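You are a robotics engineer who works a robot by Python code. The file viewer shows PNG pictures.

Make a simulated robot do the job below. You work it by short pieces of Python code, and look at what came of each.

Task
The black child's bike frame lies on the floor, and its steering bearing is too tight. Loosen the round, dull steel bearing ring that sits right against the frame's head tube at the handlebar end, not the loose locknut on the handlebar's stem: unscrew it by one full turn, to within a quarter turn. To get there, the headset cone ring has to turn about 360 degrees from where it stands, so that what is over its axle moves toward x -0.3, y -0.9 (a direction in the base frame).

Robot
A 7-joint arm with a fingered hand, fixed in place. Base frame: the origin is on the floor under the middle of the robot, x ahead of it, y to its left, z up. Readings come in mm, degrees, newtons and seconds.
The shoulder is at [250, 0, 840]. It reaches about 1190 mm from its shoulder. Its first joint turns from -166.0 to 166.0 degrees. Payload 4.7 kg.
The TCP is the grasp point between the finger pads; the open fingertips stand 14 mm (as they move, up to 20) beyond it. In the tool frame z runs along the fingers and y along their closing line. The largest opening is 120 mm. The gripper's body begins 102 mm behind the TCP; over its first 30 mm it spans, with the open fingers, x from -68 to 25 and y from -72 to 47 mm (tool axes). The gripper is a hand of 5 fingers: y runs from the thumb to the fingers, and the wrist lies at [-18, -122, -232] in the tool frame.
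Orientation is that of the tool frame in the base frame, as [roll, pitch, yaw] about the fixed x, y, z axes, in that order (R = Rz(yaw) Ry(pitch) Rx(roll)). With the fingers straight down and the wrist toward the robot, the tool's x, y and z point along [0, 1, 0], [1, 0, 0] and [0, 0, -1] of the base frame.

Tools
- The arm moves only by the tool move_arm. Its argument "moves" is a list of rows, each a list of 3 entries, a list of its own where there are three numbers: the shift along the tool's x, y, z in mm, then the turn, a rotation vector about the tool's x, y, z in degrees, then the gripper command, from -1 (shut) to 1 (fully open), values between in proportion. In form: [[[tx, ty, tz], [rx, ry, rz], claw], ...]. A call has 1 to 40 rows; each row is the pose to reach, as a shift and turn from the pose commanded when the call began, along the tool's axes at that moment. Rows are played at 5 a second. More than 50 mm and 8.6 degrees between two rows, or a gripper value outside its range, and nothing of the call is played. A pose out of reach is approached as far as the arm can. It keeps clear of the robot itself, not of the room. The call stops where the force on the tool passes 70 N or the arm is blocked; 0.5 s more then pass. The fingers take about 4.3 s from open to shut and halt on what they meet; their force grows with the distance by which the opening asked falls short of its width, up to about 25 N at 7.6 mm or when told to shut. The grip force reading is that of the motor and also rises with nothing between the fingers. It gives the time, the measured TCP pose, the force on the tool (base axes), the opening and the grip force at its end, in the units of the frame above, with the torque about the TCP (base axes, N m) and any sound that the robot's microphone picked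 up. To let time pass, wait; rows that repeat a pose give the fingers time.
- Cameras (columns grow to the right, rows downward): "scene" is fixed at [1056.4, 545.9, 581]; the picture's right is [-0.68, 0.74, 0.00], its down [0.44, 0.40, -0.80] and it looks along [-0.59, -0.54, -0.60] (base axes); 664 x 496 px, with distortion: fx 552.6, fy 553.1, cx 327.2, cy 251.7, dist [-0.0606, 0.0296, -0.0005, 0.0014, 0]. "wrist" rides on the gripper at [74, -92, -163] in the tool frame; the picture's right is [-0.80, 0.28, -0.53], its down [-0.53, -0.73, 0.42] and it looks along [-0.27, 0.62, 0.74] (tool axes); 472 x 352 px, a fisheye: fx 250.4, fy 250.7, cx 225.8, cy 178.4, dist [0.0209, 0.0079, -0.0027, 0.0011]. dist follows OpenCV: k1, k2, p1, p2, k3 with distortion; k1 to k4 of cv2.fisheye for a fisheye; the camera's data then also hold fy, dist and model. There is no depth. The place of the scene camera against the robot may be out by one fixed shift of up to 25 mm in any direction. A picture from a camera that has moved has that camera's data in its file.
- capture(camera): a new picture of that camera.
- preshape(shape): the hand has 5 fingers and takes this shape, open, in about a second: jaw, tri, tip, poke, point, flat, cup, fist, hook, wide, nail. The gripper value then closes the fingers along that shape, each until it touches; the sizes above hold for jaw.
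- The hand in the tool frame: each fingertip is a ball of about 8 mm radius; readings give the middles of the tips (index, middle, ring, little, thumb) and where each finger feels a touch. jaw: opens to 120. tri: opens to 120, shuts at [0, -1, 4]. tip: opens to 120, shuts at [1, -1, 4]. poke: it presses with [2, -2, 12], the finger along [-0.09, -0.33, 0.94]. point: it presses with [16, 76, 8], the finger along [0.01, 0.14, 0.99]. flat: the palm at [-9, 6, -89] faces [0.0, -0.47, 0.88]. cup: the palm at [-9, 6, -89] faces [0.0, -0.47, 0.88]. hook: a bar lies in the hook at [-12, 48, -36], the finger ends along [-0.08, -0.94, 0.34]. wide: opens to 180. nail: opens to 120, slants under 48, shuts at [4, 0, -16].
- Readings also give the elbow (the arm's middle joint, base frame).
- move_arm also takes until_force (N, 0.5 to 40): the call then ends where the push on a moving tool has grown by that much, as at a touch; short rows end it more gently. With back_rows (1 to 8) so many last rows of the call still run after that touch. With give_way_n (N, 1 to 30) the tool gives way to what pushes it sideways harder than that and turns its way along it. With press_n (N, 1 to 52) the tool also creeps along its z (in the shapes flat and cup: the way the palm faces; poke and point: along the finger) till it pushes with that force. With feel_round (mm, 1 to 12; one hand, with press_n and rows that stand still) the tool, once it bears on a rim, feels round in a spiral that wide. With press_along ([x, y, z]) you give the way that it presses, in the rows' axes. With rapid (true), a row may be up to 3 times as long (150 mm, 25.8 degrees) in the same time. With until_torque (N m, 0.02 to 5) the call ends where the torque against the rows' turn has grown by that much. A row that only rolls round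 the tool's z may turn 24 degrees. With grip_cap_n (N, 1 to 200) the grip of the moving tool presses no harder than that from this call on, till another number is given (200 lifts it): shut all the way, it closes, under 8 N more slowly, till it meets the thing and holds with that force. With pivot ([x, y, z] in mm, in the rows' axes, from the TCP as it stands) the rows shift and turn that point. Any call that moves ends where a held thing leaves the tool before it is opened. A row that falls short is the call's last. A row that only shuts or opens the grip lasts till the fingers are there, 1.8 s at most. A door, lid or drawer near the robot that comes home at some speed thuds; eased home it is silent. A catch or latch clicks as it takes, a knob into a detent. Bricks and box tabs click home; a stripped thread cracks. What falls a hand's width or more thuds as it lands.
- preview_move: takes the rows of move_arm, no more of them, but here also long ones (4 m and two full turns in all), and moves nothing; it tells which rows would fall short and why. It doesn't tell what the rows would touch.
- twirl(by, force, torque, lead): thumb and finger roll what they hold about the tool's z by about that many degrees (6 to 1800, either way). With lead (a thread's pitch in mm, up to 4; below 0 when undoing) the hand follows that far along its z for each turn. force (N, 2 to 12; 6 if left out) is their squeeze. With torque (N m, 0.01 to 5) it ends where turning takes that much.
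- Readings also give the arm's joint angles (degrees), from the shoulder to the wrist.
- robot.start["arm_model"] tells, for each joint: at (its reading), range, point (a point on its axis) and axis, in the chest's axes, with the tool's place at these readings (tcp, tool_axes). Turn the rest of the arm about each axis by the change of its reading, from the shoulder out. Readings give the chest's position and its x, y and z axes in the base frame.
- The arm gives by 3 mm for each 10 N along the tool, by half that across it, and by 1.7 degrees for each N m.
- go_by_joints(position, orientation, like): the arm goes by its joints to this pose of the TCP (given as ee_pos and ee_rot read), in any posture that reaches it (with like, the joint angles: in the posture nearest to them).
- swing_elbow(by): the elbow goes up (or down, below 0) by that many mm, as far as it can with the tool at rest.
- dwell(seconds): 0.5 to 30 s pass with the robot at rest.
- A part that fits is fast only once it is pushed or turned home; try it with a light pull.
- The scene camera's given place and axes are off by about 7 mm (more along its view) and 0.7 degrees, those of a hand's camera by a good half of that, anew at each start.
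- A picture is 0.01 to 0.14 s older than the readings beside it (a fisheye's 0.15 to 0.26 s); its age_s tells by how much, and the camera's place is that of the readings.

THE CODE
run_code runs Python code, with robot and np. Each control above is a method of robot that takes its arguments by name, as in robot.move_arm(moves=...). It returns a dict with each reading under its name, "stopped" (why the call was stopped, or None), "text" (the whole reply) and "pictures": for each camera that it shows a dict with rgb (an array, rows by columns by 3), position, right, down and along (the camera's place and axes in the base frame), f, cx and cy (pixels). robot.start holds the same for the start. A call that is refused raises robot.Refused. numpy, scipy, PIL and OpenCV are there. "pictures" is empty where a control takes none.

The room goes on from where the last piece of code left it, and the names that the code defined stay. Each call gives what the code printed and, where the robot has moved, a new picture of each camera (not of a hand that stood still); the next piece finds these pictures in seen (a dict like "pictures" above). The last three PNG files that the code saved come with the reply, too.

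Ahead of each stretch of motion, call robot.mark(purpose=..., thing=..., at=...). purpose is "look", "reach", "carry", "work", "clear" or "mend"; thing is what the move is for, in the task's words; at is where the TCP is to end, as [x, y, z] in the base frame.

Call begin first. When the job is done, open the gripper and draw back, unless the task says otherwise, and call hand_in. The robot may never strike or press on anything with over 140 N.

Request:
begin()

```text
The code runs in /workdir/runs/start0.
clock: 0.0
ee_pos: [592.2, -190.4, 290.3]
ee_rot: [179.9, 0.0, 90.0]
ft_force: [0.2, -0.7, -0.7]
wrist_torque: [0.02, 0.03, 0.01]
width: 119.6
gripper_force: 0.0
shape: jaw
fingertips: [[6.9, 67.9, 3.1], [-12.7, 68.7, 4.9], [-32.5, 69.1, -0.1], [-50.7, 66.9, -22.2], [0.2, -69.0, 2.9]]
joint angles: [43.4, 45.9, 49.8, 104.7, -31.0, -53.4, -17.4]
elbow: [551.1, -284.5, 944.0]
chest position: [251.2, 0.3, 839.3]
chest axes: [[1.0, 0.0, -0.0001], [0.0, 1.0, 0.0001], [0.0001, -0.0001, 1.0]]
at 0 s; pictures: scene, wrist
```

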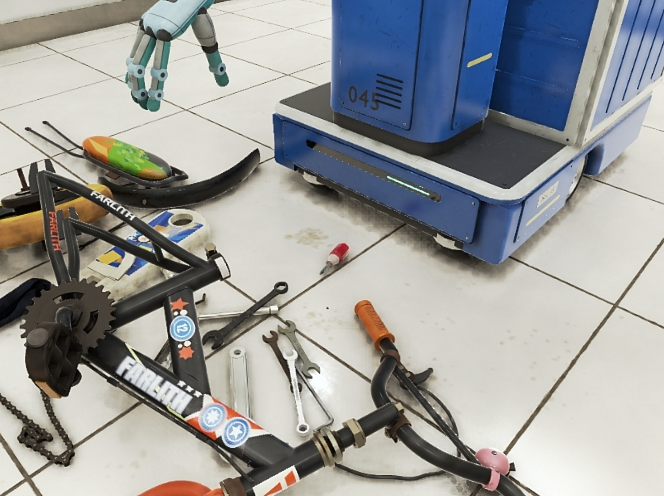

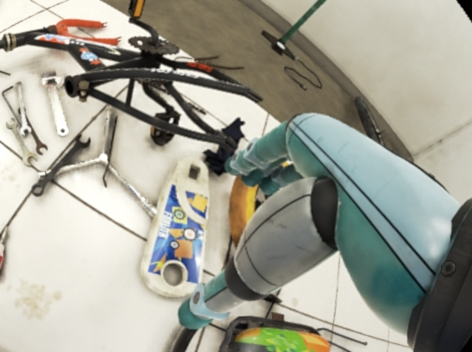

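```python
import cv2, json
from PIL import Image
s=robot.start
print(s.keys())
print(s['arm_model'])
for k,p in s['pictures'].items():
    print(k,{a:(b if a!='rgb' else b.shape) for a,b in p.items()})
im=s['pictures']['scene']['rgb']
Image.fromarray(im).resize((1328,992),Image.LANCZOS).save('a.png')
Image.fromarray(im[380:496,240:440]).resize((1400,812),Image.BICUBIC).save('b.png')
im=s['pictures']['wrist']['rgb']
Image.fromarray(im[0:120,0:160]).resize((1280,960),Image.BICUBIC).save('c.png')
```

```text
dict_keys(['stopped', 'text', 'clock', 'ee_pos', 'ee_rot', 'ft_force', 'wrist_torque', 'width', 'gripper_force', 'shape', 'fingertips', 'joint angles', 'elbow', 'chest position', 'chest axes', 'pictures', 'arm_model'])
{'at': [43.36, 45.9, 49.84, 104.69, -30.96, -53.44, -17.36], 'range': [[-164.0, 164.0], [-84.0, 118.0], [-26.0, 95.0], [2.0, 147.0], [-164.0, 164.0], [-115.0, 115.0], [-172.0, 172.0]], 'point': [[-0.1, 0.1, -159.9], [-0.1, 0.1, 0.1], [127.2, -120.1, 169.8], [300.4, -283.8, 103.1], [294.3, -278.0, -41.4], [219.7, -207.5, -316.9], [261.9, -207.5, -372.8]], 'axis': [[0.0001, -0.0001, -1.0], [0.6866, 0.727, 0.0], [0.6866, 0.727, 0.0], [0.6866, 0.727, 0.0], [-0.2537, 0.2396, -0.9371], [0.2383, 0.9545, 0.1795], [0.6019, -0.0001, -0.7986]], 'slides': [False, False, False, False, False, False, False], 'tcp': [342.2, -189.7, -549.2], 'tool_axes': [[0.0, 1.0, -0.0001], [1.0, 0.0, 0.0001], [0.0001, -0.0001, -1.0]]}
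scene {'position': array([1056.4,  545.9,  581. ]), 'right': array([-0.6762,  0.7367,  0.    ]), 'down': array([ 0.4391,  0.403 , -0.803 ]), 'along': array([-0.5915, -0.543 , -0.596 ]), 'f': 552.6, 'cx': 327.2, 'cy': 251.7, 'fy': 553.1, 'dist': array([-0.0606,  0.0296, -0.0005,  0.0014,  0.    ]), 'model': 'radial', 'age_s': 0.042, 'rgb': (496, 664, 3)}
wrist {'position': array([ 501.2, -116.2,  452.8]), 'right': array([ 0.2795, -0.8036,  0.5255]), 'down': array([-0.7327, -0.5322, -0.4242]), 'along': array([ 0.6205, -0.2665, -0.7376]), 'f': 250.4, 'cx': 225.8, 'cy': 178.4, 'fy': 250.7, 'dist': array([ 0.0209,  0.0079, -0.0027,  0.0011]), 'model': 'fisheye', 'age_s': 0.179, 'rgb': (352, 472, 3)}
at 0 s; pictures: a.png, b.png, c.png
```

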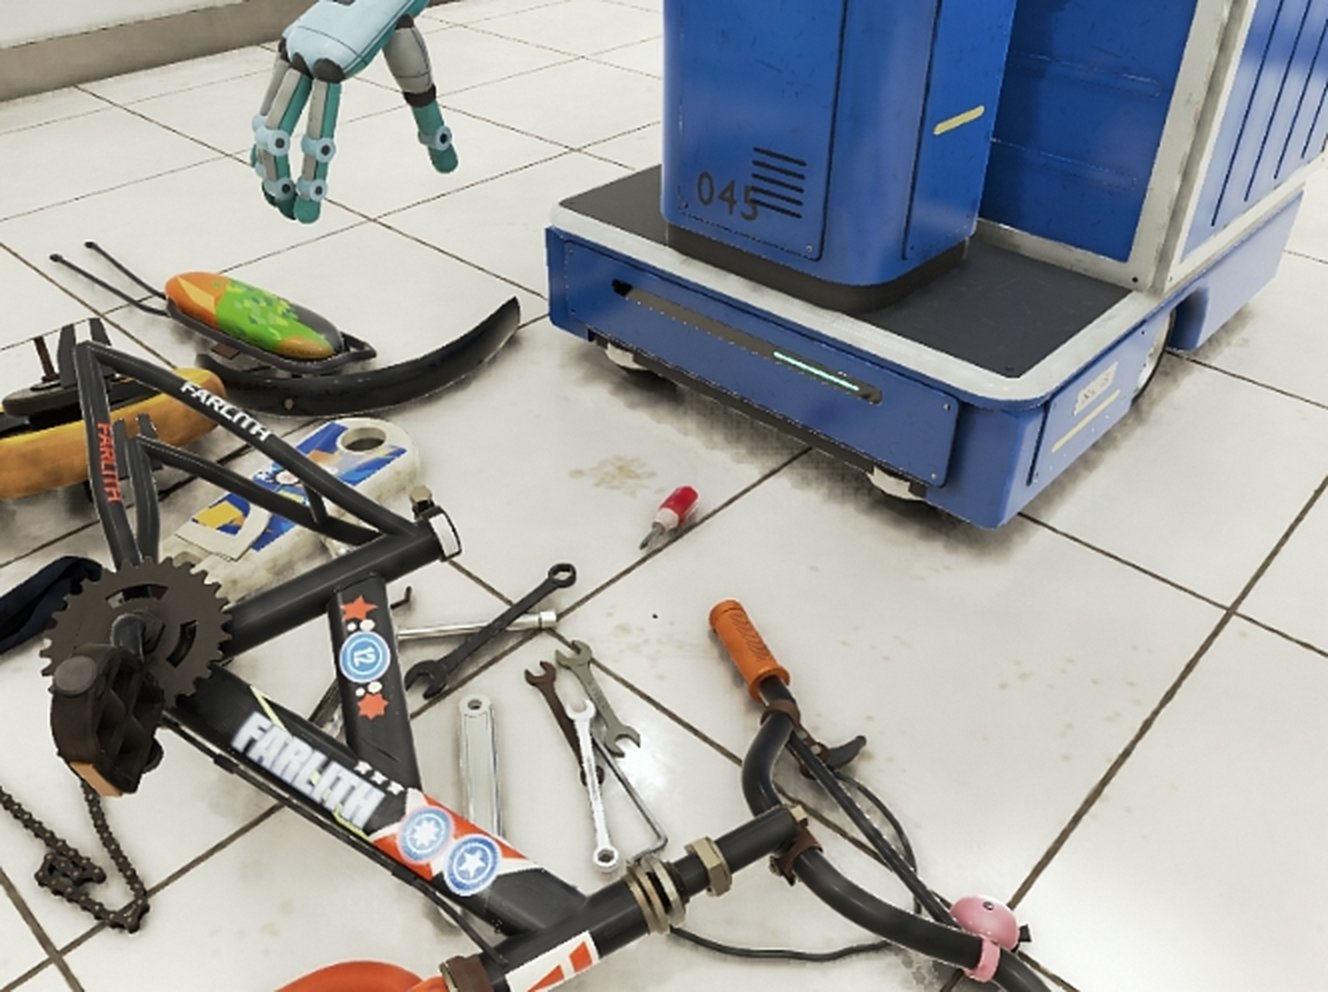

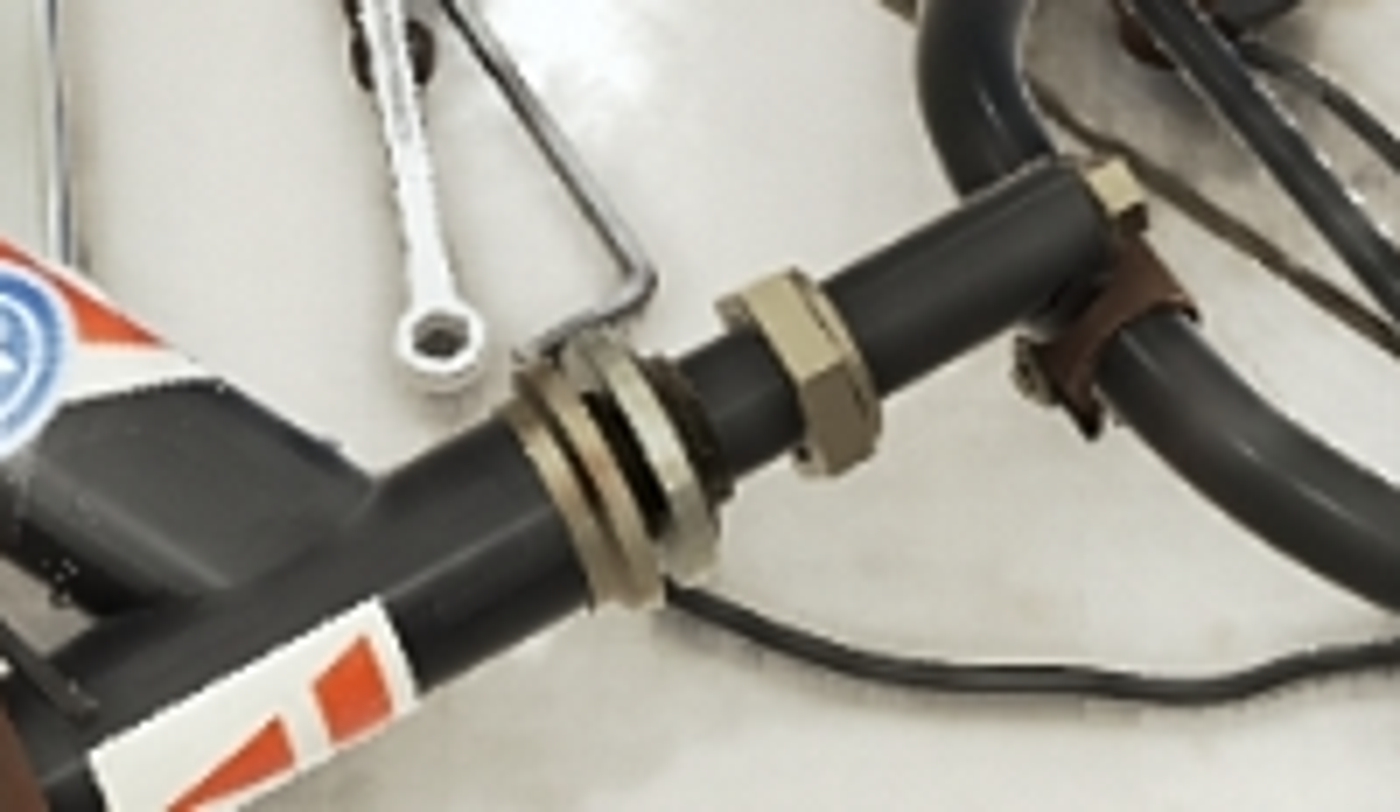

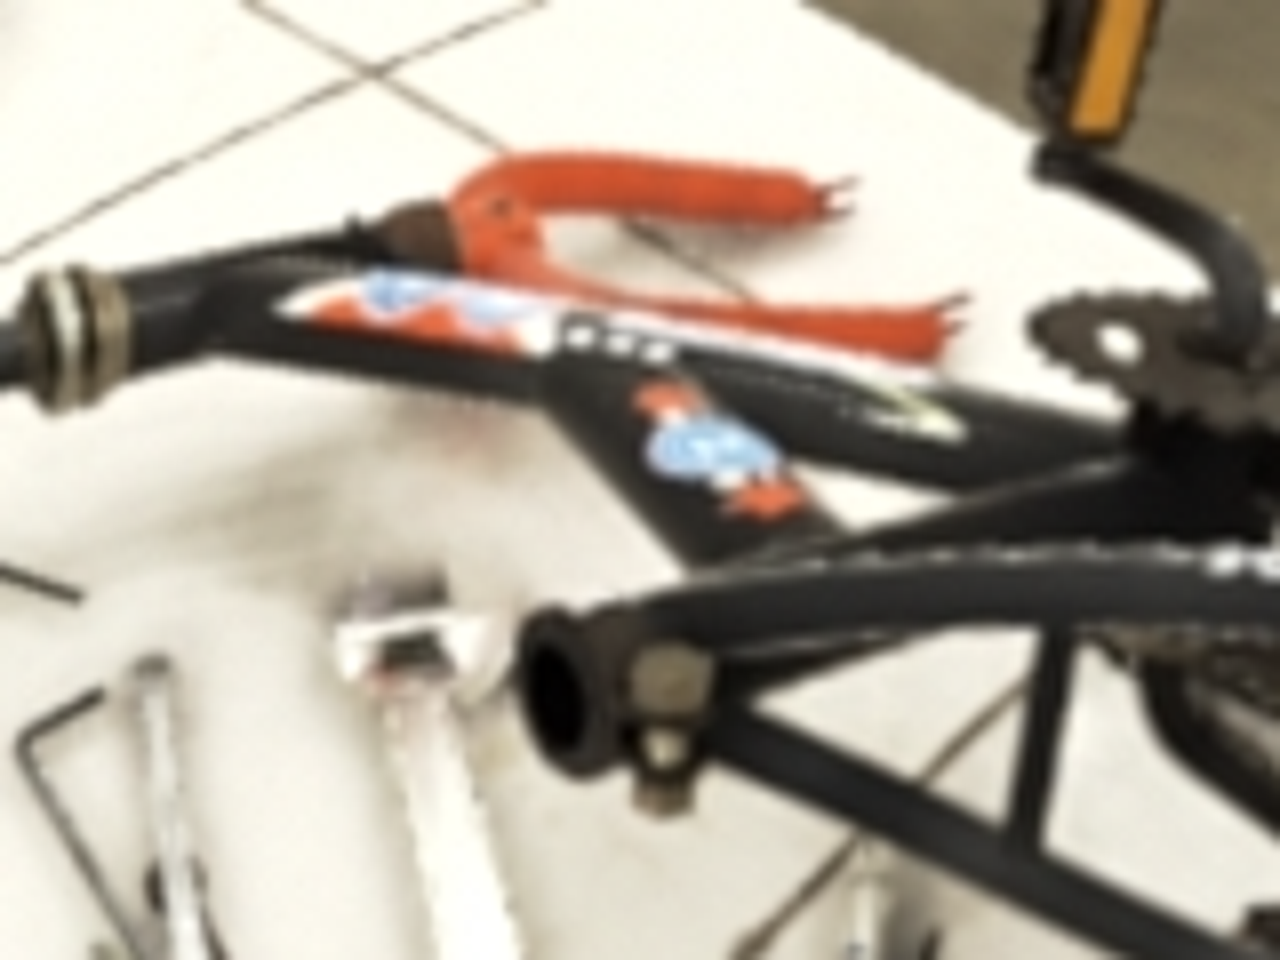

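```python
from scipy.spatial.transform import Rotation as Rot
np.set_printoptions(precision=3,suppress=True,linewidth=160)
def Kof(p): return np.array([[p['f'],0,p['cx']],[0,p['fy'],p['cy']],[0,0,1.]])
def Rof(p): return np.array([p['right'],p['down'],p['along']])
def ray(p,uv):
    uv=np.array(uv,float).reshape(1,1,2)
    if p['model']=='fisheye': n=cv2.fisheye.undistortPoints(uv,Kof(p),np.array(p['dist'])).ravel()
    else: n=cv2.undistortPoints(uv,Kof(p),np.array(p['dist'])).ravel()
    d=Rof(p).T@np.array([n[0],n[1],1]); return np.array(p['position']),d/np.linalg.norm(d)
def proj(p,P):
    P=np.array(P,float).reshape(-1,3); c=(P-p['position'])@Rof(p).T
    if p['model']=='fisheye':
        r=np.hypot(c[:,0],c[:,1]); th=np.arctan2(r,c[:,2]); k=p['dist']
        td=th*(1+k[0]*th**2+k[1]*th**4+k[2]*th**6+k[3]*th**8)
        return np.c_[p['f']*td*c[:,0]/r+p['cx'],p['fy']*td*c[:,1]/r+p['cy']]
    return cv2.projectPoints(c,np.zeros(3),np.zeros(3),Kof(p),np.array(p['dist']))[0].reshape(-1,2)
def tri(rs):
    A=np.zeros((3,3));b=np.zeros(3)
    for o,d in rs:
        M=np.eye(3)-np.outer(d,d);A+=M;b+=M@o
    X=np.linalg.solve(A,b)
    return X,[np.linalg.norm(np.cross(X-o,d)) for o,d in rs]
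def atz(p,uv,z):
    o,d=ray(p,uv); return o+d*(z-o[2])/d[2]
S0=s['pictures']['scene'];W0=s['pictures']['wrist']
def sb(x,y): return (240+(x+.5)/7-.5,380+(y+.5)/7-.5)
def wb(x,y): return ((x+.5)/8-.5,(y+.5)/8-.5)
print('bright ring',tri([ray(S0,sb(640,455)),ray(W0,wb(52,338))]))
print('dull ring',tri([ray(S0,sb(590,485)),ray(W0,wb(85,335))]))
print('lower cup',tri([ray(S0,(233,491)),ray(W0,wb(420,240))]))
print('seat tube end',tri([ray(S0,(223,266)),ray(W0,wb(560,695))]))
print('allen corner',tri([ray(S0,sb(645,285)),ray(W0,wb(22,745))]))
print('screwdriver',atz(S0,(338,254),12))
for z in (80,100,120,140):
    print(z,atz(S0,sb(590,485),z),atz(S0,sb(1110,195),z),atz(S0,sb(800,370),z),atz(S0,(233,491),z))
# hand check
R0=Rot.from_euler('xyz',s['ee_rot'],degrees=True).as_matrix()
print(proj(S0,np.array(s['fingertips'])@R0.T+s['ee_pos'])*2)
ims=[robot.capture(camera='scene') for i in range(8)]
print(ims[0].keys())
```

```text
bright ring (array([799.967, 317.998,  74.037]), [np.float64(1.671067069711238), np.float64(1.6710670697113044)])
dull ring (array([808.368, 314.641,  71.902]), [np.float64(1.0175283198796086), np.float64(1.0175283198795395)])
lower cup (array([905.828, 279.88 ,  71.888]), [np.float64(1.2057535870395575), np.float64(1.2057535870394045)])
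seat tube end (array([738.3  ,  69.988, 145.547]), [np.float64(1.8892273436316838), np.float64(1.8892273436316467)])
allen corner (array([736.975, 262.268,   1.506]), [np.float64(1.5525903338908427), np.float64(1.5525903338908036)])
screwdriver [484.03   45.647  12.   ]
80 [813.131 317.731  80.   ] [719.089 342.743  80.   ] [776.949 327.612  80.   ] [907.381 284.967  80.   ]
100 [822.843 326.84  100.   ] [732.555 350.853 100.   ] [788.105 336.327 100.   ] [913.33  295.384 100.   ]
120 [832.554 335.948 120.   ] [746.02  358.963 120.   ] [799.26  345.041 120.   ] [919.279 305.8   120.   ]
140 [842.265 345.057 140.   ] [759.486 367.073 140.   ] [810.416 353.755 140.   ] [925.228 316.217 140.   ]
[[289.294 188.115]
 [274.523 184.466]
 [258.701 171.986]
 [242.651 137.126]
 [430.96  140.02 ]]
dict_keys(['stopped', 'text', 'taken', 'pictures'])
at 0 s; pictures: none, as the robot has not moved
```

```python
from PIL import ImageDraw
def zoom(rgb,x0,y0,x1,y1,k,name,pts=None,grid=10,gamma=1.0):
    a=(255*(np.clip(rgb[y0:y1,x0:x1],0,255)/255.)**gamma).astype(np.uint8)
    I=Image.fromarray(a).resize(((x1-x0)*k,(y1-y0)*k),Image.BICUBIC); d=ImageDraw.Draw(I)
    if grid:
        for x in range(-(-x0//grid)*grid,x1,grid):
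            X=(x-x0+.5)*k; d.line([X,0,X,8],fill=(255,0,0)); d.text((X+2,8),str(x),fill=(255,0,0))
        for y in range(-(-y0//grid)*grid,y1,grid):
            Y=(y-y0+.5)*k; d.line([0,Y,8,Y],fill=(255,0,0)); d.text((10,Y-4),str(y),fill=(255,0,0))
    if pts is not None:
        for u,v in pts:
            X=(u-x0+.5)*k;Y=(v-y0+.5)*k; d.ellipse([X-1.5,Y-1.5,X+1.5,Y+1.5],fill=(255,0,255))
    if name: I.save(name)
    return I
st=np.array([i['pictures']['scene']['rgb'] for i in ims],float); print(st.std(0).mean())
Sav=st.mean(0)
zoom(Sav,110,30,250,130,10,'a.png')
zoom(Sav,180,230,380,450,5,'b.png')
zoom(W0['rgb'],0,60,200,290,5,'c.png')
```

```text
0.6903630901829128
at 0 s; pictures: a.png, b.png, c.png
```

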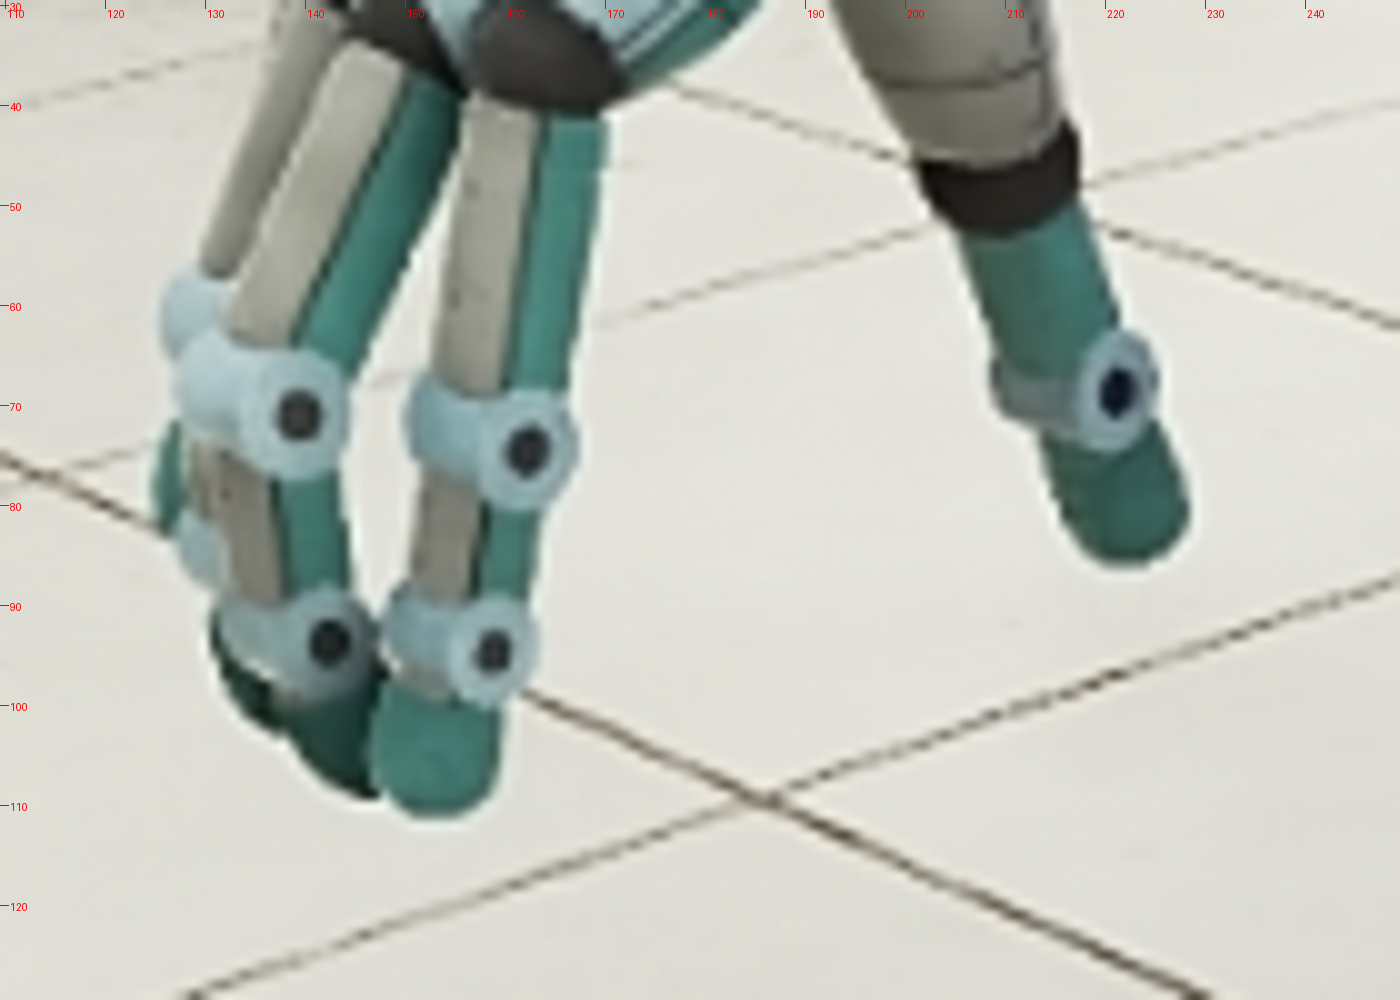

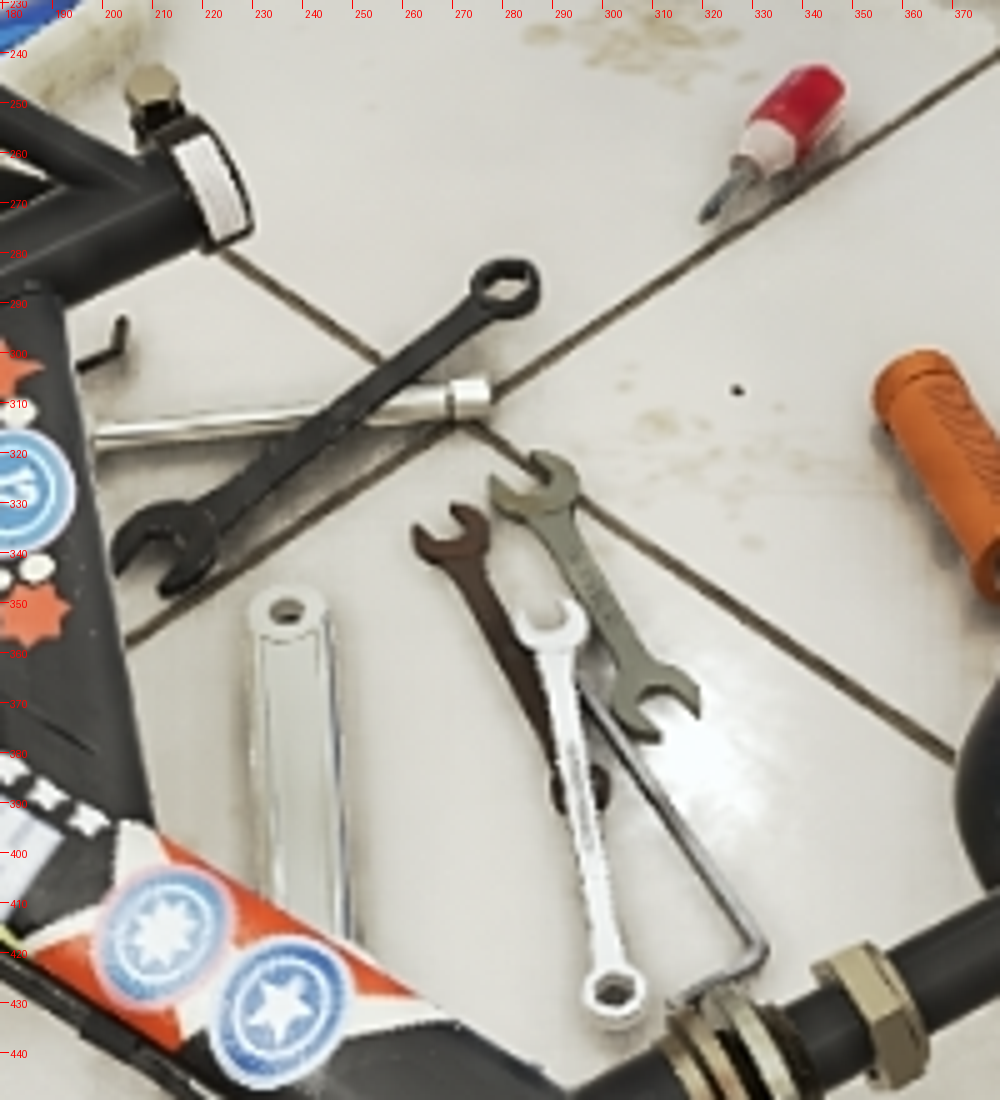

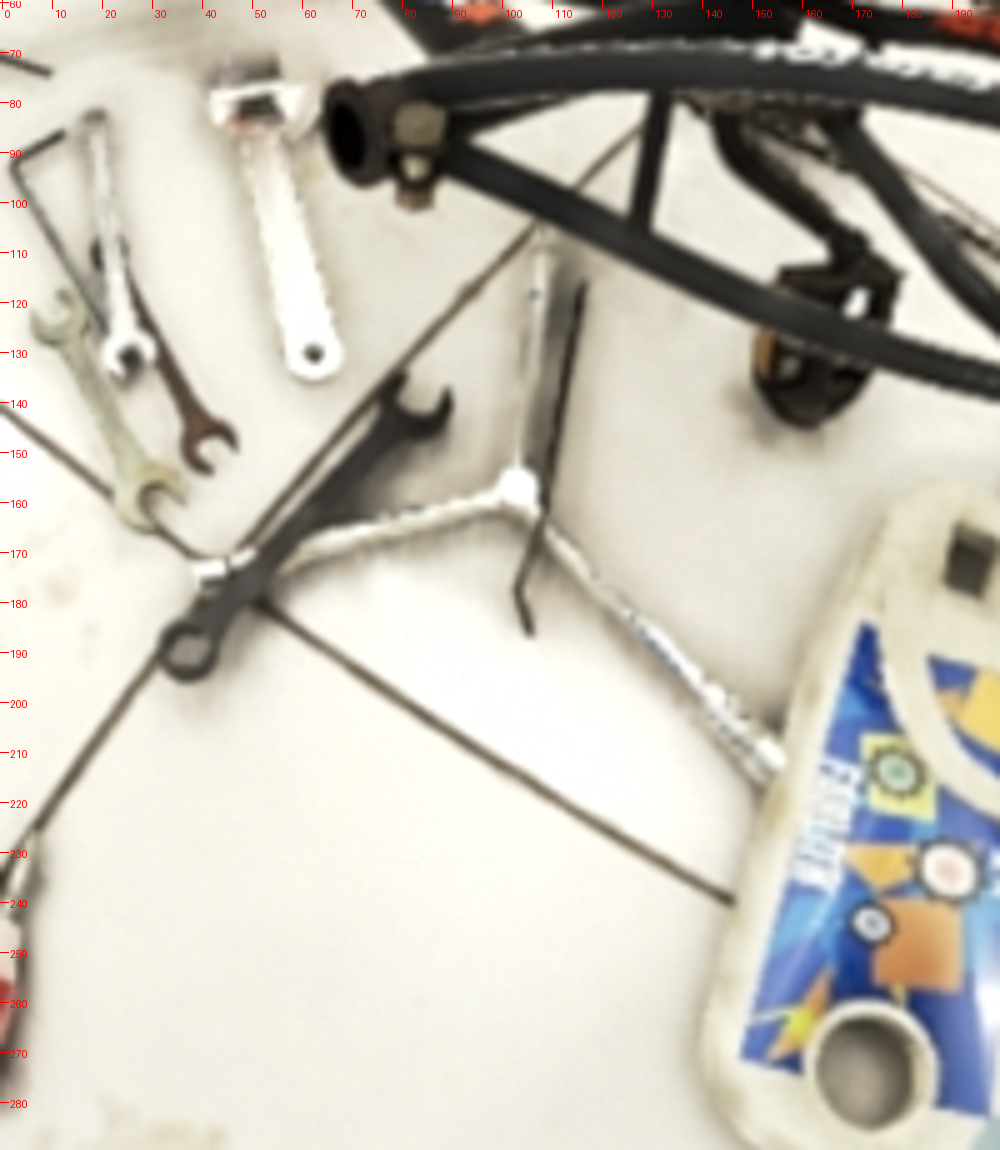

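```python
from scipy.optimize import least_squares
def adj(p,dt,dr,Rt=np.eye(3)):
    q=dict(p); q['position']=np.array(p['position'])+Rt@dt
    M=Rot.from_rotvec(Rt@np.radians(dr)).as_matrix()
    for k in('right','down','along'): q[k]=M@p[k]
    return q
m=[((237,351.7),(62.2,130.2),8),((281,287),(37,189.5),None),((272,312.5),(44,174),0),((332,419.5),(2.5,92.5),4),
((270,335),(42.5,150),3),((284,325.5),(31,159.5),3),((210,246),(83.5,85),None),((204,293),(105.5,186),None),((182,328),(89,56.5),None),((180,219),(173.5,273),None),((320,273.5),(7,225),4),((302.5,428),(18.5,83.5),None)]
tips=np.array(s['fingertips'])@R0.T+s['ee_pos']
def res(x):
    S=adj(S0,x[:3],x[3:6]);W=adj(W0,x[6:9],x[9:12],R0);r=[]
    for a,b,z in m:
        X,_=tri([ray(S,a),ray(W,b)]); r+=list(proj(S,X)[0]-a)+list(proj(W,X)[0]-b)
        if z is not None:r.append((X[2]-z)/2.5)
    r+=list((proj(S,tips[[0,4]])-[[153,105],[222,80]]).ravel()/1.5)
    return np.r_[r,x[:3]/14,x[3:6]/.5,x[6:9]/3,x[9:12]/.3]
o=least_squares(res,np.zeros(12));cal=o.x;print(cal,o.fun)
S=adj(S0,cal[:3],cal[3:6]);W=adj(W0,cal[6:9],cal[9:12],R0)
print('bright ring',tri([ray(S,sb(640,455)),ray(W,wb(52,338))]))
print('dull ring',tri([ray(S,sb(590,485)),ray(W,wb(85,335))]))
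print('lower cup',tri([ray(S,(233,491)),ray(W,wb(420,240))]))
zoom(Sav,300,410,380,475,16,'a.png',gamma=.7)
zoom(W0['rgb'],150,130,330,350,5,'b.png',pts=proj(W,tips))
```

```text
[10.03   7.2   21.708  0.028 -0.103  0.212 -2.978  0.471 -0.771 -0.136 -0.223  0.081] [ 0.219  0.029  0.174 -0.014 -0.375  0.048  0.013  0.079  0.004 -0.313  0.044 -0.218  0.076  0.284  0.104  0.003  0.08   0.016 -0.631 -0.566  0.06  -0.387
  0.107 -0.582  0.538 -0.038  0.445 -0.069  0.069 -0.282 -0.016 -0.215  0.071 -0.088  0.017 -0.04   0.035 -0.08   0.02  -0.029  0.027  0.361  0.129  0.393
 -0.141 -0.238  0.067 -0.186  0.068  2.004  0.619 -0.06   0.358 -0.017 -0.205 -0.762 -0.507 -0.372  0.716  0.514  1.551  0.056 -0.207  0.423 -0.993  0.157
 -0.257 -0.454 -0.744  0.271]
bright ring (array([801.647, 314.187,  73.462]), [np.float64(0.8017593433873671), np.float64(0.8017593433874473)])
dull ring (array([810.254, 310.809,  71.239]), [np.float64(0.3061408337206877), np.float64(0.30614083372082385)])
lower cup (array([910.332, 275.79 ,  70.594]), [np.float64(0.09390186531104226), np.float64(0.09390186531123809)])
at 0 s; pictures: a.png, b.png
```

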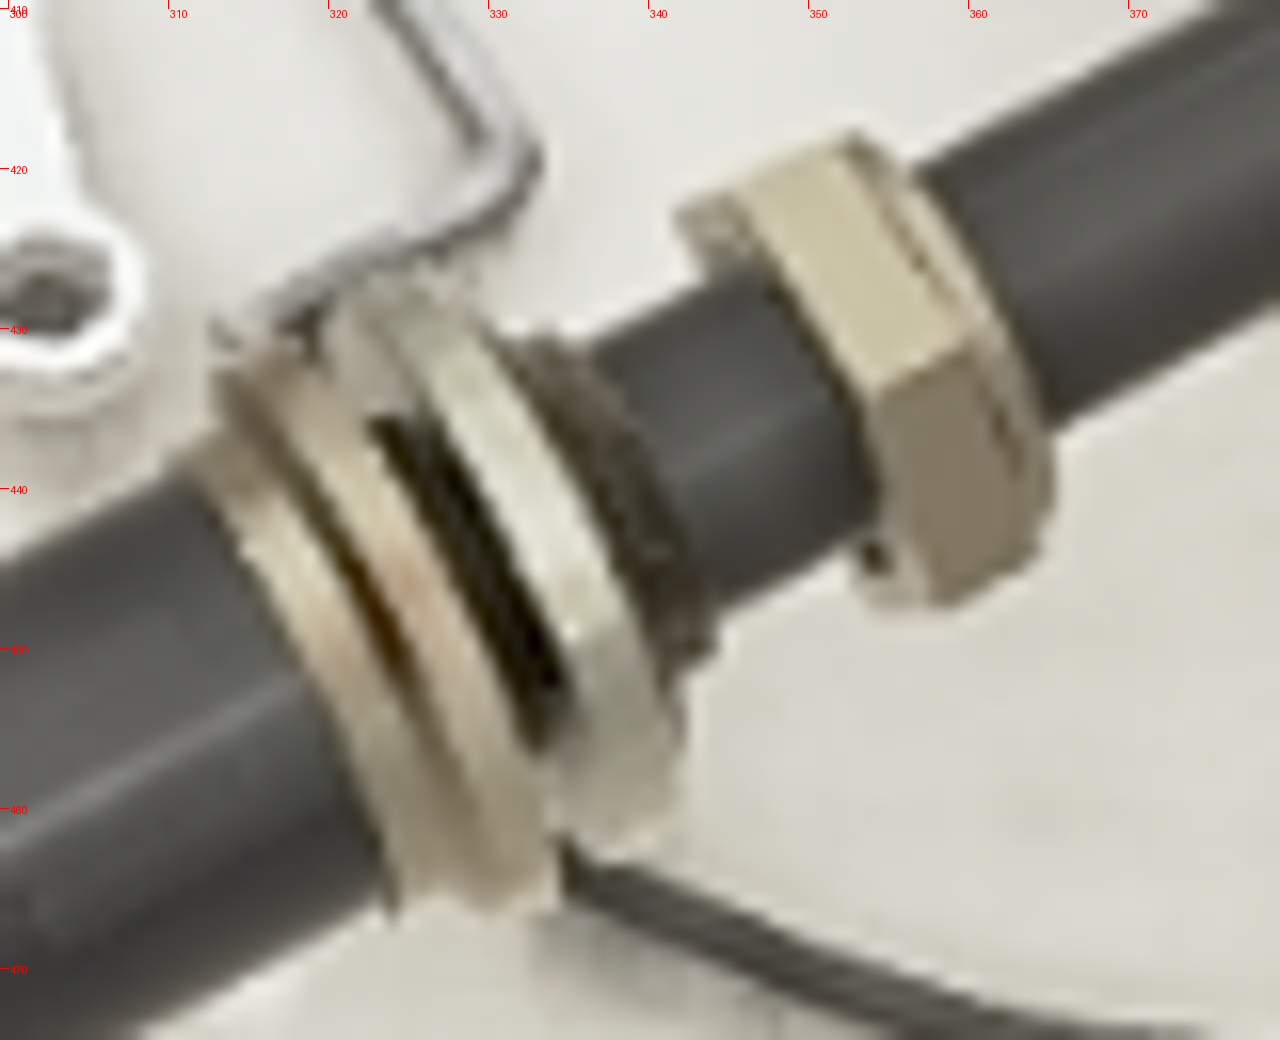

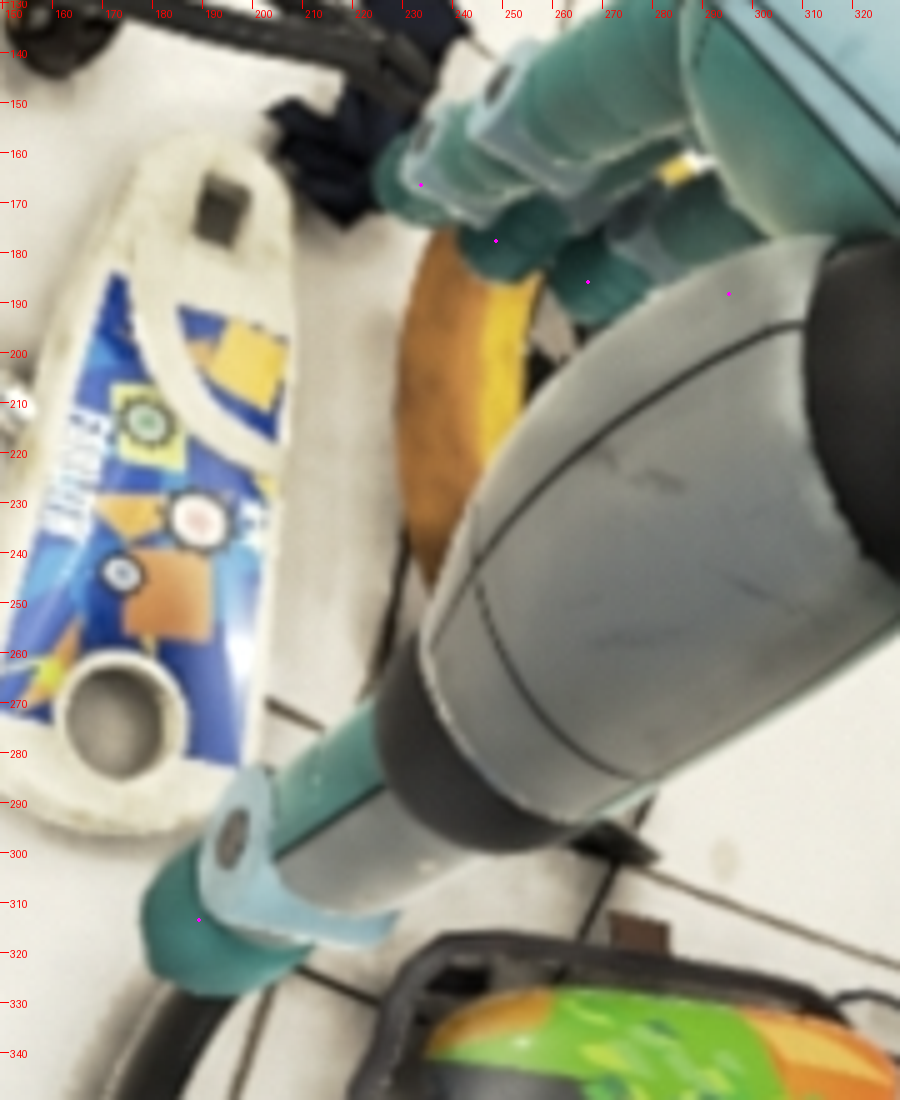

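```python
for n,a_,b_ in [('dropout',(42,168),(258,98)),('clampbolt',(210,246),(83.5,85)),('pedal',(48,385),(138,8)),('chainring',(68,318),(150,43))]:
    print(n,tri([ray(S,a_),ray(W,b_)]))
for n,uv,z in [('grip end',(363,305),18),('bell',(492,462),50),('clamp',(398,428),50),('nut',(354,432),72),('stemtop',(398,408),72)]: print(n,atz(S,uv,z))
C=np.array([802,314,72.]); A=np.array([0.944,-0.330,0]);A/=np.linalg.norm(A)
def Rtool(th,lean,A_=None):
    a=A if A_ is None else A_
    x=-a; z=np.array([0,0,-1.]); z=z-x*(x@z); z/=np.linalg.norm(z); y=np.cross(z,x)
    return Rot.from_rotvec(a*np.radians(th)).as_matrix()@np.c_[x,y,z]@Rot.from_rotvec([0,-np.radians(lean),0]).as_matrix()
print(Rtool(0,20), Rtool(-60,20)@[-18,-122,-232]+C, Rtool(30,20)@[-18,-122,-232]+C, Rtool(30,20)@[74,-92,-163]+C)
Pc=np.array(s['ee_pos'],float); Rc=Rot.from_euler('xyz',[180,0,90],degrees=True).as_matrix()
def rows(poses):
    return [[(Rc.T@(p-Pc)).tolist(),np.degrees(Rot.from_matrix(Rc.T@R).as_rotvec()).tolist(),float(g)] for p,R,g in poses]
for lean in (10,20,25):
  for t0 in (-55,-60,-65):
    R=Rtool(t0,lean)
    ps=[(C-Rtool(-35,lean)[:,2]*140,Rtool(-35,lean),0),(C-R[:,2]*45,R,0)]+[(C-4*Rtool(t,lean)[:,2],Rtool(t,lean),0) for t in np.linspace(t0,t0+92,7)]
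    print(lean,t0,robot.preview_move(moves=rows(ps))['text'])
```

```text
dropout (array([ 843.646, -193.142,  251.168]), [np.float64(4.247444386953302), np.float64(4.247444386953352)])
clampbolt (array([738.12 ,  36.117, 171.352]), [np.float64(0.3292500886048495), np.float64(0.3292500886046827)])
pedal (array([997.711, 113.757, 180.988]), [np.float64(1.5818853073569317), np.float64(1.5818853073569397)])
chainring (array([932.367,  25.663, 166.424]), [np.float64(2.7462830482862564), np.float64(2.7462830482861182)])
grip end [555.088 155.997  18.   ]
bell [685.878 450.98   50.   ]
clamp [720.569 346.014  50.   ]
nut [772.042 321.068  72.   ]
stemtop [712.144 337.514  72.   ]
[[-0.887  0.33   0.323]
 [ 0.31   0.944 -0.113]
 [-0.342  0.    -0.94 ]] [786.996 460.278 289.738] [671.211 129.062 205.133] [636.343 219.784 136.73 ]
10 -55 would fall short: row 1, 2, 3, 4, 5 (row 1: joint 7 at its end (1 is at the shoulder); short by 52.0 mm and 6.0 degrees; another posture of the arm reaches the last pose)
fingertips at the last pose, as now bent (base frame): [[814.0, 369.0, 112.0], [832.0, 361.0, 114.0], [848.0, 351.0, 122.0], [856.0, 331.0, 140.0], [784.0, 262.0, 32.0]]
10 -60 would fall short: row 1, 2, 3, 4, 5 (row 1: joint 7 at its end (1 is at the shoulder); short by 52.0 mm and 6.0 degrees; another posture of the arm reaches the last pose)
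fingertips at the last pose, as now bent (base frame): [[815.0, 372.0, 107.0], [833.0, 364.0, 109.0], [850.0, 355.0, 117.0], [858.0, 336.0, 137.0], [782.0, 259.0, 37.0]]
10 -65 would fall short: row 1, 2, 3, 4, 5 (row 1: joint 7 at its end (1 is at the shoulder); short by 52.0 mm and 6.0 degrees; another posture of the arm reaches the last pose)
fingertips at the last pose, as now bent (base frame): [[816.0, 375.0, 102.0], [834.0, 367.0, 104.0], [851.0, 358.0, 112.0], [860.0, 341.0, 133.0], [781.0, 256.0, 42.0]]
20 -55 would fall short: row 2, 3, 4 (row 2: joint 7 at its end (1 is at the shoulder); short by 74.0 mm and 16.0 degrees; another posture of the arm reaches the last pose)
fingertips at the last pose, as now bent (base frame): [[814.0, 369.0, 111.0], [831.0, 360.0, 116.0], [845.0, 348.0, 126.0], [848.0, 329.0, 146.0], [783.0, 262.0, 32.0]]
20 -60 would fall short: row 2, 3, 4 (row 2: joint 7 at its end (1 is at the shoulder); short by 80.0 mm and 21.0 degrees; another posture of the arm reaches the last pose)
fingertips at the last pose, as now bent (base frame): [[815.0, 373.0, 106.0], [832.0, 363.0, 111.0], [847.0, 353.0, 122.0], [850.0, 335.0, 143.0], [782.0, 259.0, 37.0]]
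20 -65 would fall short: row 2, 3, 4, 7, 8, 9 (row 2: joint 7 at its end (1 is at the shoulder); short by 85.0 mm and 27.0 degrees; another posture of the arm reaches the last pose)
fingertips at the last pose, as now bent (base frame): [[816.0, 375.0, 101.0], [833.0, 366.0, 106.0], [848.0, 356.0, 117.0], [852.0, 340.0, 140.0], [781.0, 256.0, 42.0]]
25 -55 would fall short: row 2, 3, 4 (row 2: joint 7 at its end (1 is at the shoulder); short by 45.0 mm and 10.0 degrees; another posture of the arm reaches the last pose)
fingertips at the last pose, as now bent (base frame): [[815.0, 370.0, 111.0], [831.0, 359.0, 117.0], [843.0, 347.0, 128.0], [844.0, 328.0, 149.0], [783.0, 262.0, 32.0]]
25 -60 would fall short: row 2, 3, 4 (row 2: joint 7 at its end (1 is at the shoulder); short by 58.0 mm and 16.0 degrees; another posture of the arm reaches the last pose)
fingertips at the last pose, as now bent (base frame): [[816.0, 373.0, 106.0], [832.0, 363.0, 112.0], [845.0, 352.0, 124.0], [846.0, 334.0, 146.0], [782.0, 259.0, 37.0]]
25 -65 would fall short: row 2, 3, 4 (row 2: joint 7 at its end (1 is at the shoulder); short by 67.0 mm and 20.0 degrees; another posture of the arm reaches the last pose)
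fingertips at the last pose, as now bent (base frame): [[816.0, 375.0, 101.0], [833.0, 366.0, 107.0], [846.0, 356.0, 119.0], [848.0, 340.0, 143.0], [781.0, 256.0, 42.0]]
at 0 s; pictures: scene, wrist
```

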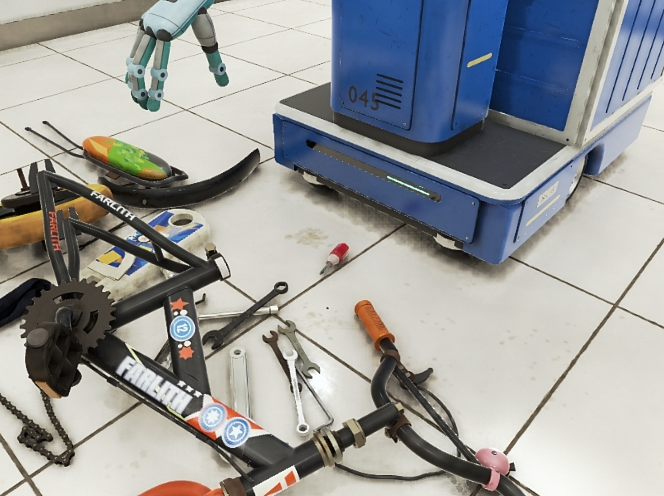

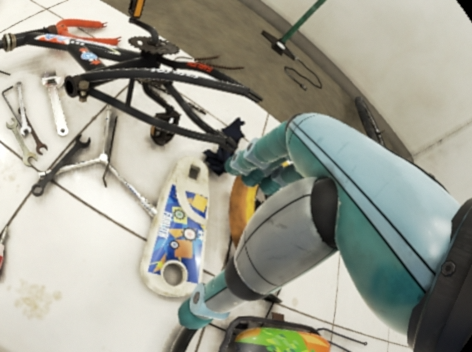

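```python
am=s['arm_model'];q0=np.array(am['at']);rng=np.array(am['range']);ch=np.array([250,0,840.])
PT=np.array(am['point']);AX=np.array(am['axis']);AX/=np.linalg.norm(AX,axis=1)[:,None]
def fk(q,all=False):
    M=np.eye(3);t=np.zeros(3);pts=[]
    for i in range(7):
        pts.append(M@PT[i]+t+ch)
        Ri=Rot.from_rotvec(AX[i]*np.radians(q[i]-q0[i])).as_matrix()
        t=t+M@(PT[i]-Ri@PT[i]);M=M@Ri
    r=(M@am['tcp']+t+ch,M@np.array(am['tool_axes']).T)
    return r+(np.array(pts),) if all else r
def ik(p,R,qi):
    def f(q):
        a,b=fk(q);return np.r_[a-p,200*Rot.from_matrix(b@R.T).as_rotvec(),.003*(q-qi)]
    o=least_squares(f,np.clip(qi,rng[:,0]+.1,rng[:,1]-.1),bounds=(rng[:,0],rng[:,1]),max_nfev=60)
    return o.x,np.linalg.norm(o.fun[:6])
RZ=np.diag([-1,-1,1.])
for opt,lean in (('A',0),('A',20),('B',0),('B',20)):
  for seed in ([-25,60,30,50,0,-50,0],[-25,60,30,50,0,50,0],[-25,60,30,50,90,50,-120],[-25,60,30,50,-90,50,120]):
    print(opt,lean,seed)
    ts=np.linspace(-55,35,7) if opt=='A' else np.linspace(-5,85,7)
    q=np.array(seed,float)
    for t in ts:
        R=Rtool(t,lean)@(np.eye(3) if opt=='A' else RZ)
        q,e=ik(C-4*R[:,2],R,q); print('  ',t,q.round(0),round(e,1))
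```

```text
A 0 [-25, 60, 30, 50, 0, -50, 0]
   -55.0 [-35. 112.   2.  26. -13.  56. -27.] 0.0
   -40.0 [-32.  95.  14.  44.  -4.  29. -36.] 0.0
   -25.0 [-28.  82.  35.  41.  33.  15. -74.] 0.0
   -10.0 [ -23.   74.   64.   16.   72.   21. -115.] 0.0
   5.0 [ -18.   76.   75.    2.   93.   32. -138.] 0.0
   20.0 [ -14.   83.   72.    2.  106.   47. -153.] 0.0
   35.0 [ -10.   94.   63.    2.  111.   63. -159.] 0.0
A 0 [-25, 60, 30, 50, 0, 50, 0]
   -55.0 [-35. 111.   6.  22. -13.  57. -28.] 0.0
   -40.0 [-32.  92.  21.  38.  -4.  31. -36.] 0.0
   -25.0 [-28.  80.  43.  33.  28.  17. -70.] 0.0
   -10.0 [ -23.   74.   66.   14.   70.   21. -113.] 0.0
   5.0 [ -18.   76.   75.    2.   93.   32. -138.] 0.0
   20.0 [ -14.   83.   72.    2.  106.   47. -153.] 0.0
   35.0 [ -10.   94.   63.    2.  111.   63. -159.] 0.0
A 0 [-25, 60, 30, 50, 90, 50, -120]
   -55.0 [-35. 110.   9.  19. -12.  58. -28.] 0.0
   -40.0 [-32.  91.  26.  34.  -4.  32. -36.] 0.0
   -25.0 [-28.  79.  46.  30.  27.  18. -68.] 0.0
   -10.0 [ -23.   74.   68.   10.   67.   21. -109.] 0.0
   5.0 [ -18.   76.   75.    2.   93.   32. -138.] 0.0
   20.0 [ -14.   83.   72.    2.  106.   47. -153.] 0.0
   35.0 [ -10.   94.   63.    2.  111.   63. -159.] 0.0
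A 0 [-25, 60, 30, 50, -90, 50, 120]
   -55.0 [-35. 111.   4.  24. -13.  56. -27.] 0.0
   -40.0 [-32.  94.  17.  42.  -4.  30. -36.] 0.0
   -25.0 [-28.  81.  40.  36.  30.  17. -71.] 0.0
   -10.0 [ -23.   74.   69.    8.   65.   22. -107.] 0.0
   5.0 [ -18.   76.   75.    2.   93.   32. -138.] 0.0
   20.0 [ -14.   83.   72.    2.  106.   47. -153.] 0.0
   35.0 [ -10.   94.   63.    2.  111.   63. -159.] 0.0
A 20 [-25, 60, 30, 50, 0, -50, 0]
   -55.0 [-40.  99.  16.  36. -35.  40. -16.] 0.0
   -40.0 [-37.  85.  33.  41. -46.  19.  -3.] 0.0
   -25.0 [-33.  72.  64.  21. -55.   6.   7.] 0.0
   -10.0 [-29.  70.  82.   3. -43.  -9.  -6.] 0.0
   5.0 [-24.  72.  85.   2. -40. -27.  -9.] 0.0
   20.0 [-20.  79.  81.   2. -41. -46.  -8.] 0.0
   35.0 [-16.  90.  73.   2. -42. -63.  -6.] 0.0
A 20 [-25, 60, 30, 50, 0, 50, 0]
   -55.0 [-40.  97.  22.  30. -34.  42. -18.] 0.0
   -40.0 [-37.  83.  40.  34. -42.  21.  -7.] 0.0
   -25.0 [-33.  72.  65.  18. -48.   6.  -1.] 0.0
   -10.0 [-29.  70.  81.   4. -41.  -9.  -8.] 0.0
   5.0 [-24.  72.  85.   2. -40. -27.  -9.] 0.0
   20.0 [-20.  79.  81.   2. -41. -46.  -8.] 0.0
   35.0 [-16.  90.  73.   2. -42. -63.  -6.] 0.0
A 20 [-25, 60, 30, 50, 90, 50, -120]
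   -55.0 [ -41.  106.  -10.   64.  124.  -30. -172.] 27.9
   -40.0 [ -37.  102.   -9.   70.  120.  -16. -168.] 0.0
   -25.0 [-33.  93.   4.  74.  21. -13. -69.] 0.0
   -10.0 [-29.  93.   6.  79. -12. -31. -38.] 0.0
   5.0 [-24.  95.   9.  80. -23. -49. -30.] 0.0
   20.0 [-20. 100.  10.  77. -31. -65. -25.] 0.0
   35.0 [-16. 107.   9.  70. -38. -79. -21.] 0.0
A 20 [-25, 60, 30, 50, -90, 50, 120]
   -55.0 [-40. 101.  11.  40. -36.  40. -15.] 0.0
   -40.0 [-37.  86.  28.  45. -49.  19.  -0.] 0.0
   -25.0 [-33.  72.  63.  21. -58.   5.   9.] 0.0
   -10.0 [-29.  70.  82.   2. -44.  -9.  -4.] 0.0
   5.0 [-24.  72.  85.   2. -40. -27.  -9.] 0.0
   20.0 [-20.  79.  81.   2. -41. -46.  -8.] 0.0
   35.0 [-16.  90.  73.   2. -42. -63.  -6.] 0.0
B 0 [-25, 60, 30, 50, 0, -50, 0]
   -5.0 [-38. 114.   3.  22. 158. -79. -21.] 0.0
   10.0 [-35.  94.  17.  42. 160. -51. -20.] 0.0
   25.0 [-32.  85.  25.  52. 164. -28. -24.] 0.0
   40.0 [-28. 100. -10.  84. 164.  -3. -26.] 10.8
   55.0 [-22. 101.  -9.  86. 128.  17.   4.] 0.0
   70.0 [-17. 105.  -8.  84. 129.  34.  -3.] 0.0
   85.0 [-13. 112.  -7.  78. 124.  50.  -3.] 0.0
B 0 [-25, 60, 30, 50, 0, 50, 0]
   -5.0 [-38. 113.   7.  18. -22.  80. 158.] 0.0
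   10.0 [-35.  92.  25.  35. -19.  53. 160.] 0.0
   25.0 [-32.  82.  34.  43. -15.  31. 154.] 0.0
   40.0 [-27.  76.  46.  42.   9.  14. 128.] 0.0
   55.0 [-22.  71.  74.  13.  55.  16.  79.] 0.0
   70.0 [-17.  77.  79.   2.  89.  26.  43.] 0.0
   85.0 [-13.  87.  72.   2. 104.  40.  25.] 0.0
B 0 [-25, 60, 30, 50, 90, 50, -120]
   -5.0 [ -42.  107.  -10.   62.  -36.   53. -172.] 67.1
   10.0 [ -38.  103.  -10.   73.  -40.   34. -172.] 47.8
   25.0 [ -33.  100.  -10.   81.  -45.   16. -172.] 29.6
   40.0 [ -27.  100.  -10.   83. -157.   -5.  -66.] 0.0
   55.0 [ -22.   84.   28.   63.  -63.  -15. -164.] 0.0
   70.0 [ -17.   83.   41.   50.  -60.  -30. -172.] 0.0
   85.0 [ -13.   89.   47.   37.  -63.  -45. -172.] 0.0
B 0 [-25, 60, 30, 50, -90, 50, 120]
   -5.0 [-38. 114.   4.  21. -22.  79. 159.] 0.0
   10.0 [-35.  93.  19.  40. -20.  51. 160.] 0.0
   25.0 [-32.  84.  28.  49. -16.  29. 155.] 0.0
   40.0 [-27.  77.  41.  48.  10.  12. 127.] 0.0
   55.0 [-22.  71.  75.  10.  52.  17.  82.] 0.0
   70.0 [-17.  77.  79.   2.  89.  26.  43.] 0.0
   85.0 [-13.  87.  72.   2. 104.  40.  25.] 0.0
B 20 [-25, 60, 30, 50, 0, -50, 0]
   -5.0 [-43. 107.  12.  29. 144. -70.   2.] 0.0
   10.0 [-41.  91.  25.  42. 140. -47.  12.] 0.0
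   25.0 [-38.  81.  39.  45. 130. -28.  25.] 0.0
   40.0 [-34.  71.  62.  30. 115. -13.  40.] 0.0
   55.0 [-30.  70.  86.   2.  72.  -2.  82.] 0.0
   70.0 [-26.  75.  85.   2. 149.  18.   4.] 0.0
   85.0 [-21.  84.  80.   2. 143.  36.   9.] 0.0
B 20 [-25, 60, 30, 50, 0, 50, 0]
   -5.0 [-43. 108.   8.  33. 144. -70.   3.] 0.0
   10.0 [-41.  93.  19.  47. 140. -46.  13.] 0.0
   25.0 [-38.  83.  32.  50. 128. -27.  27.] 0.0
   40.0 [-34.  72.  59.  35. 108. -13.  46.] 0.0
   55.0 [-30.  70.  85.   4.  56.  -2.  97.] 0.0
   70.0 [-26.  75.  85.   2. 149.  18.   4.] 0.0
   85.0 [-21.  84.  80.   2. 143.  36.   9.] 0.0
B 20 [-25, 60, 30, 50, 90, 50, -120]
   -5.0 [ -44.  114.  -10.   49.  -38.   65. -172.] 8.7
   10.0 [ -41.  104.   -6.   64.  -42.   44. -164.] 0.0
   25.0 [ -38.   96.    1.   73.  -61.   24. -143.] 0.0
   40.0 [ -34.   83.   27.   64. -113.   13.  -92.] 0.0
   55.0 [ -30.   70.   85.    4. -125.    2.  -81.] 0.0
   70.0 [ -32.   73.   86.    2. -164.   13.  -36.] 35.0
   85.0 [ -35.   81.   83.    2. -164.   29.  -25.] 67.8
B 20 [-25, 60, 30, 50, -90, 50, 120]
   -5.0 [-43. 111.  23.   2. -33.  81. 172.] 12.8
   10.0 [-39.  88.  53.   2. -28.  59. 172.] 24.6
   25.0 [-35.  76.  70.   2. -25.  39. 172.] 24.8
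   40.0 [-32.  71.  80.   2. -22.  19. 172.] 17.8
   55.0 [-29.  70.  85.   2. -19.   0. 172.] 5.3
   70.0 [-26.  76.  64.  33. -20. -29. 172.] 0.0
   85.0 [-21. 113. -10.  86. -24. -57. 172.] 1.1
at 0 s; pictures: none, as the robot has not moved
```

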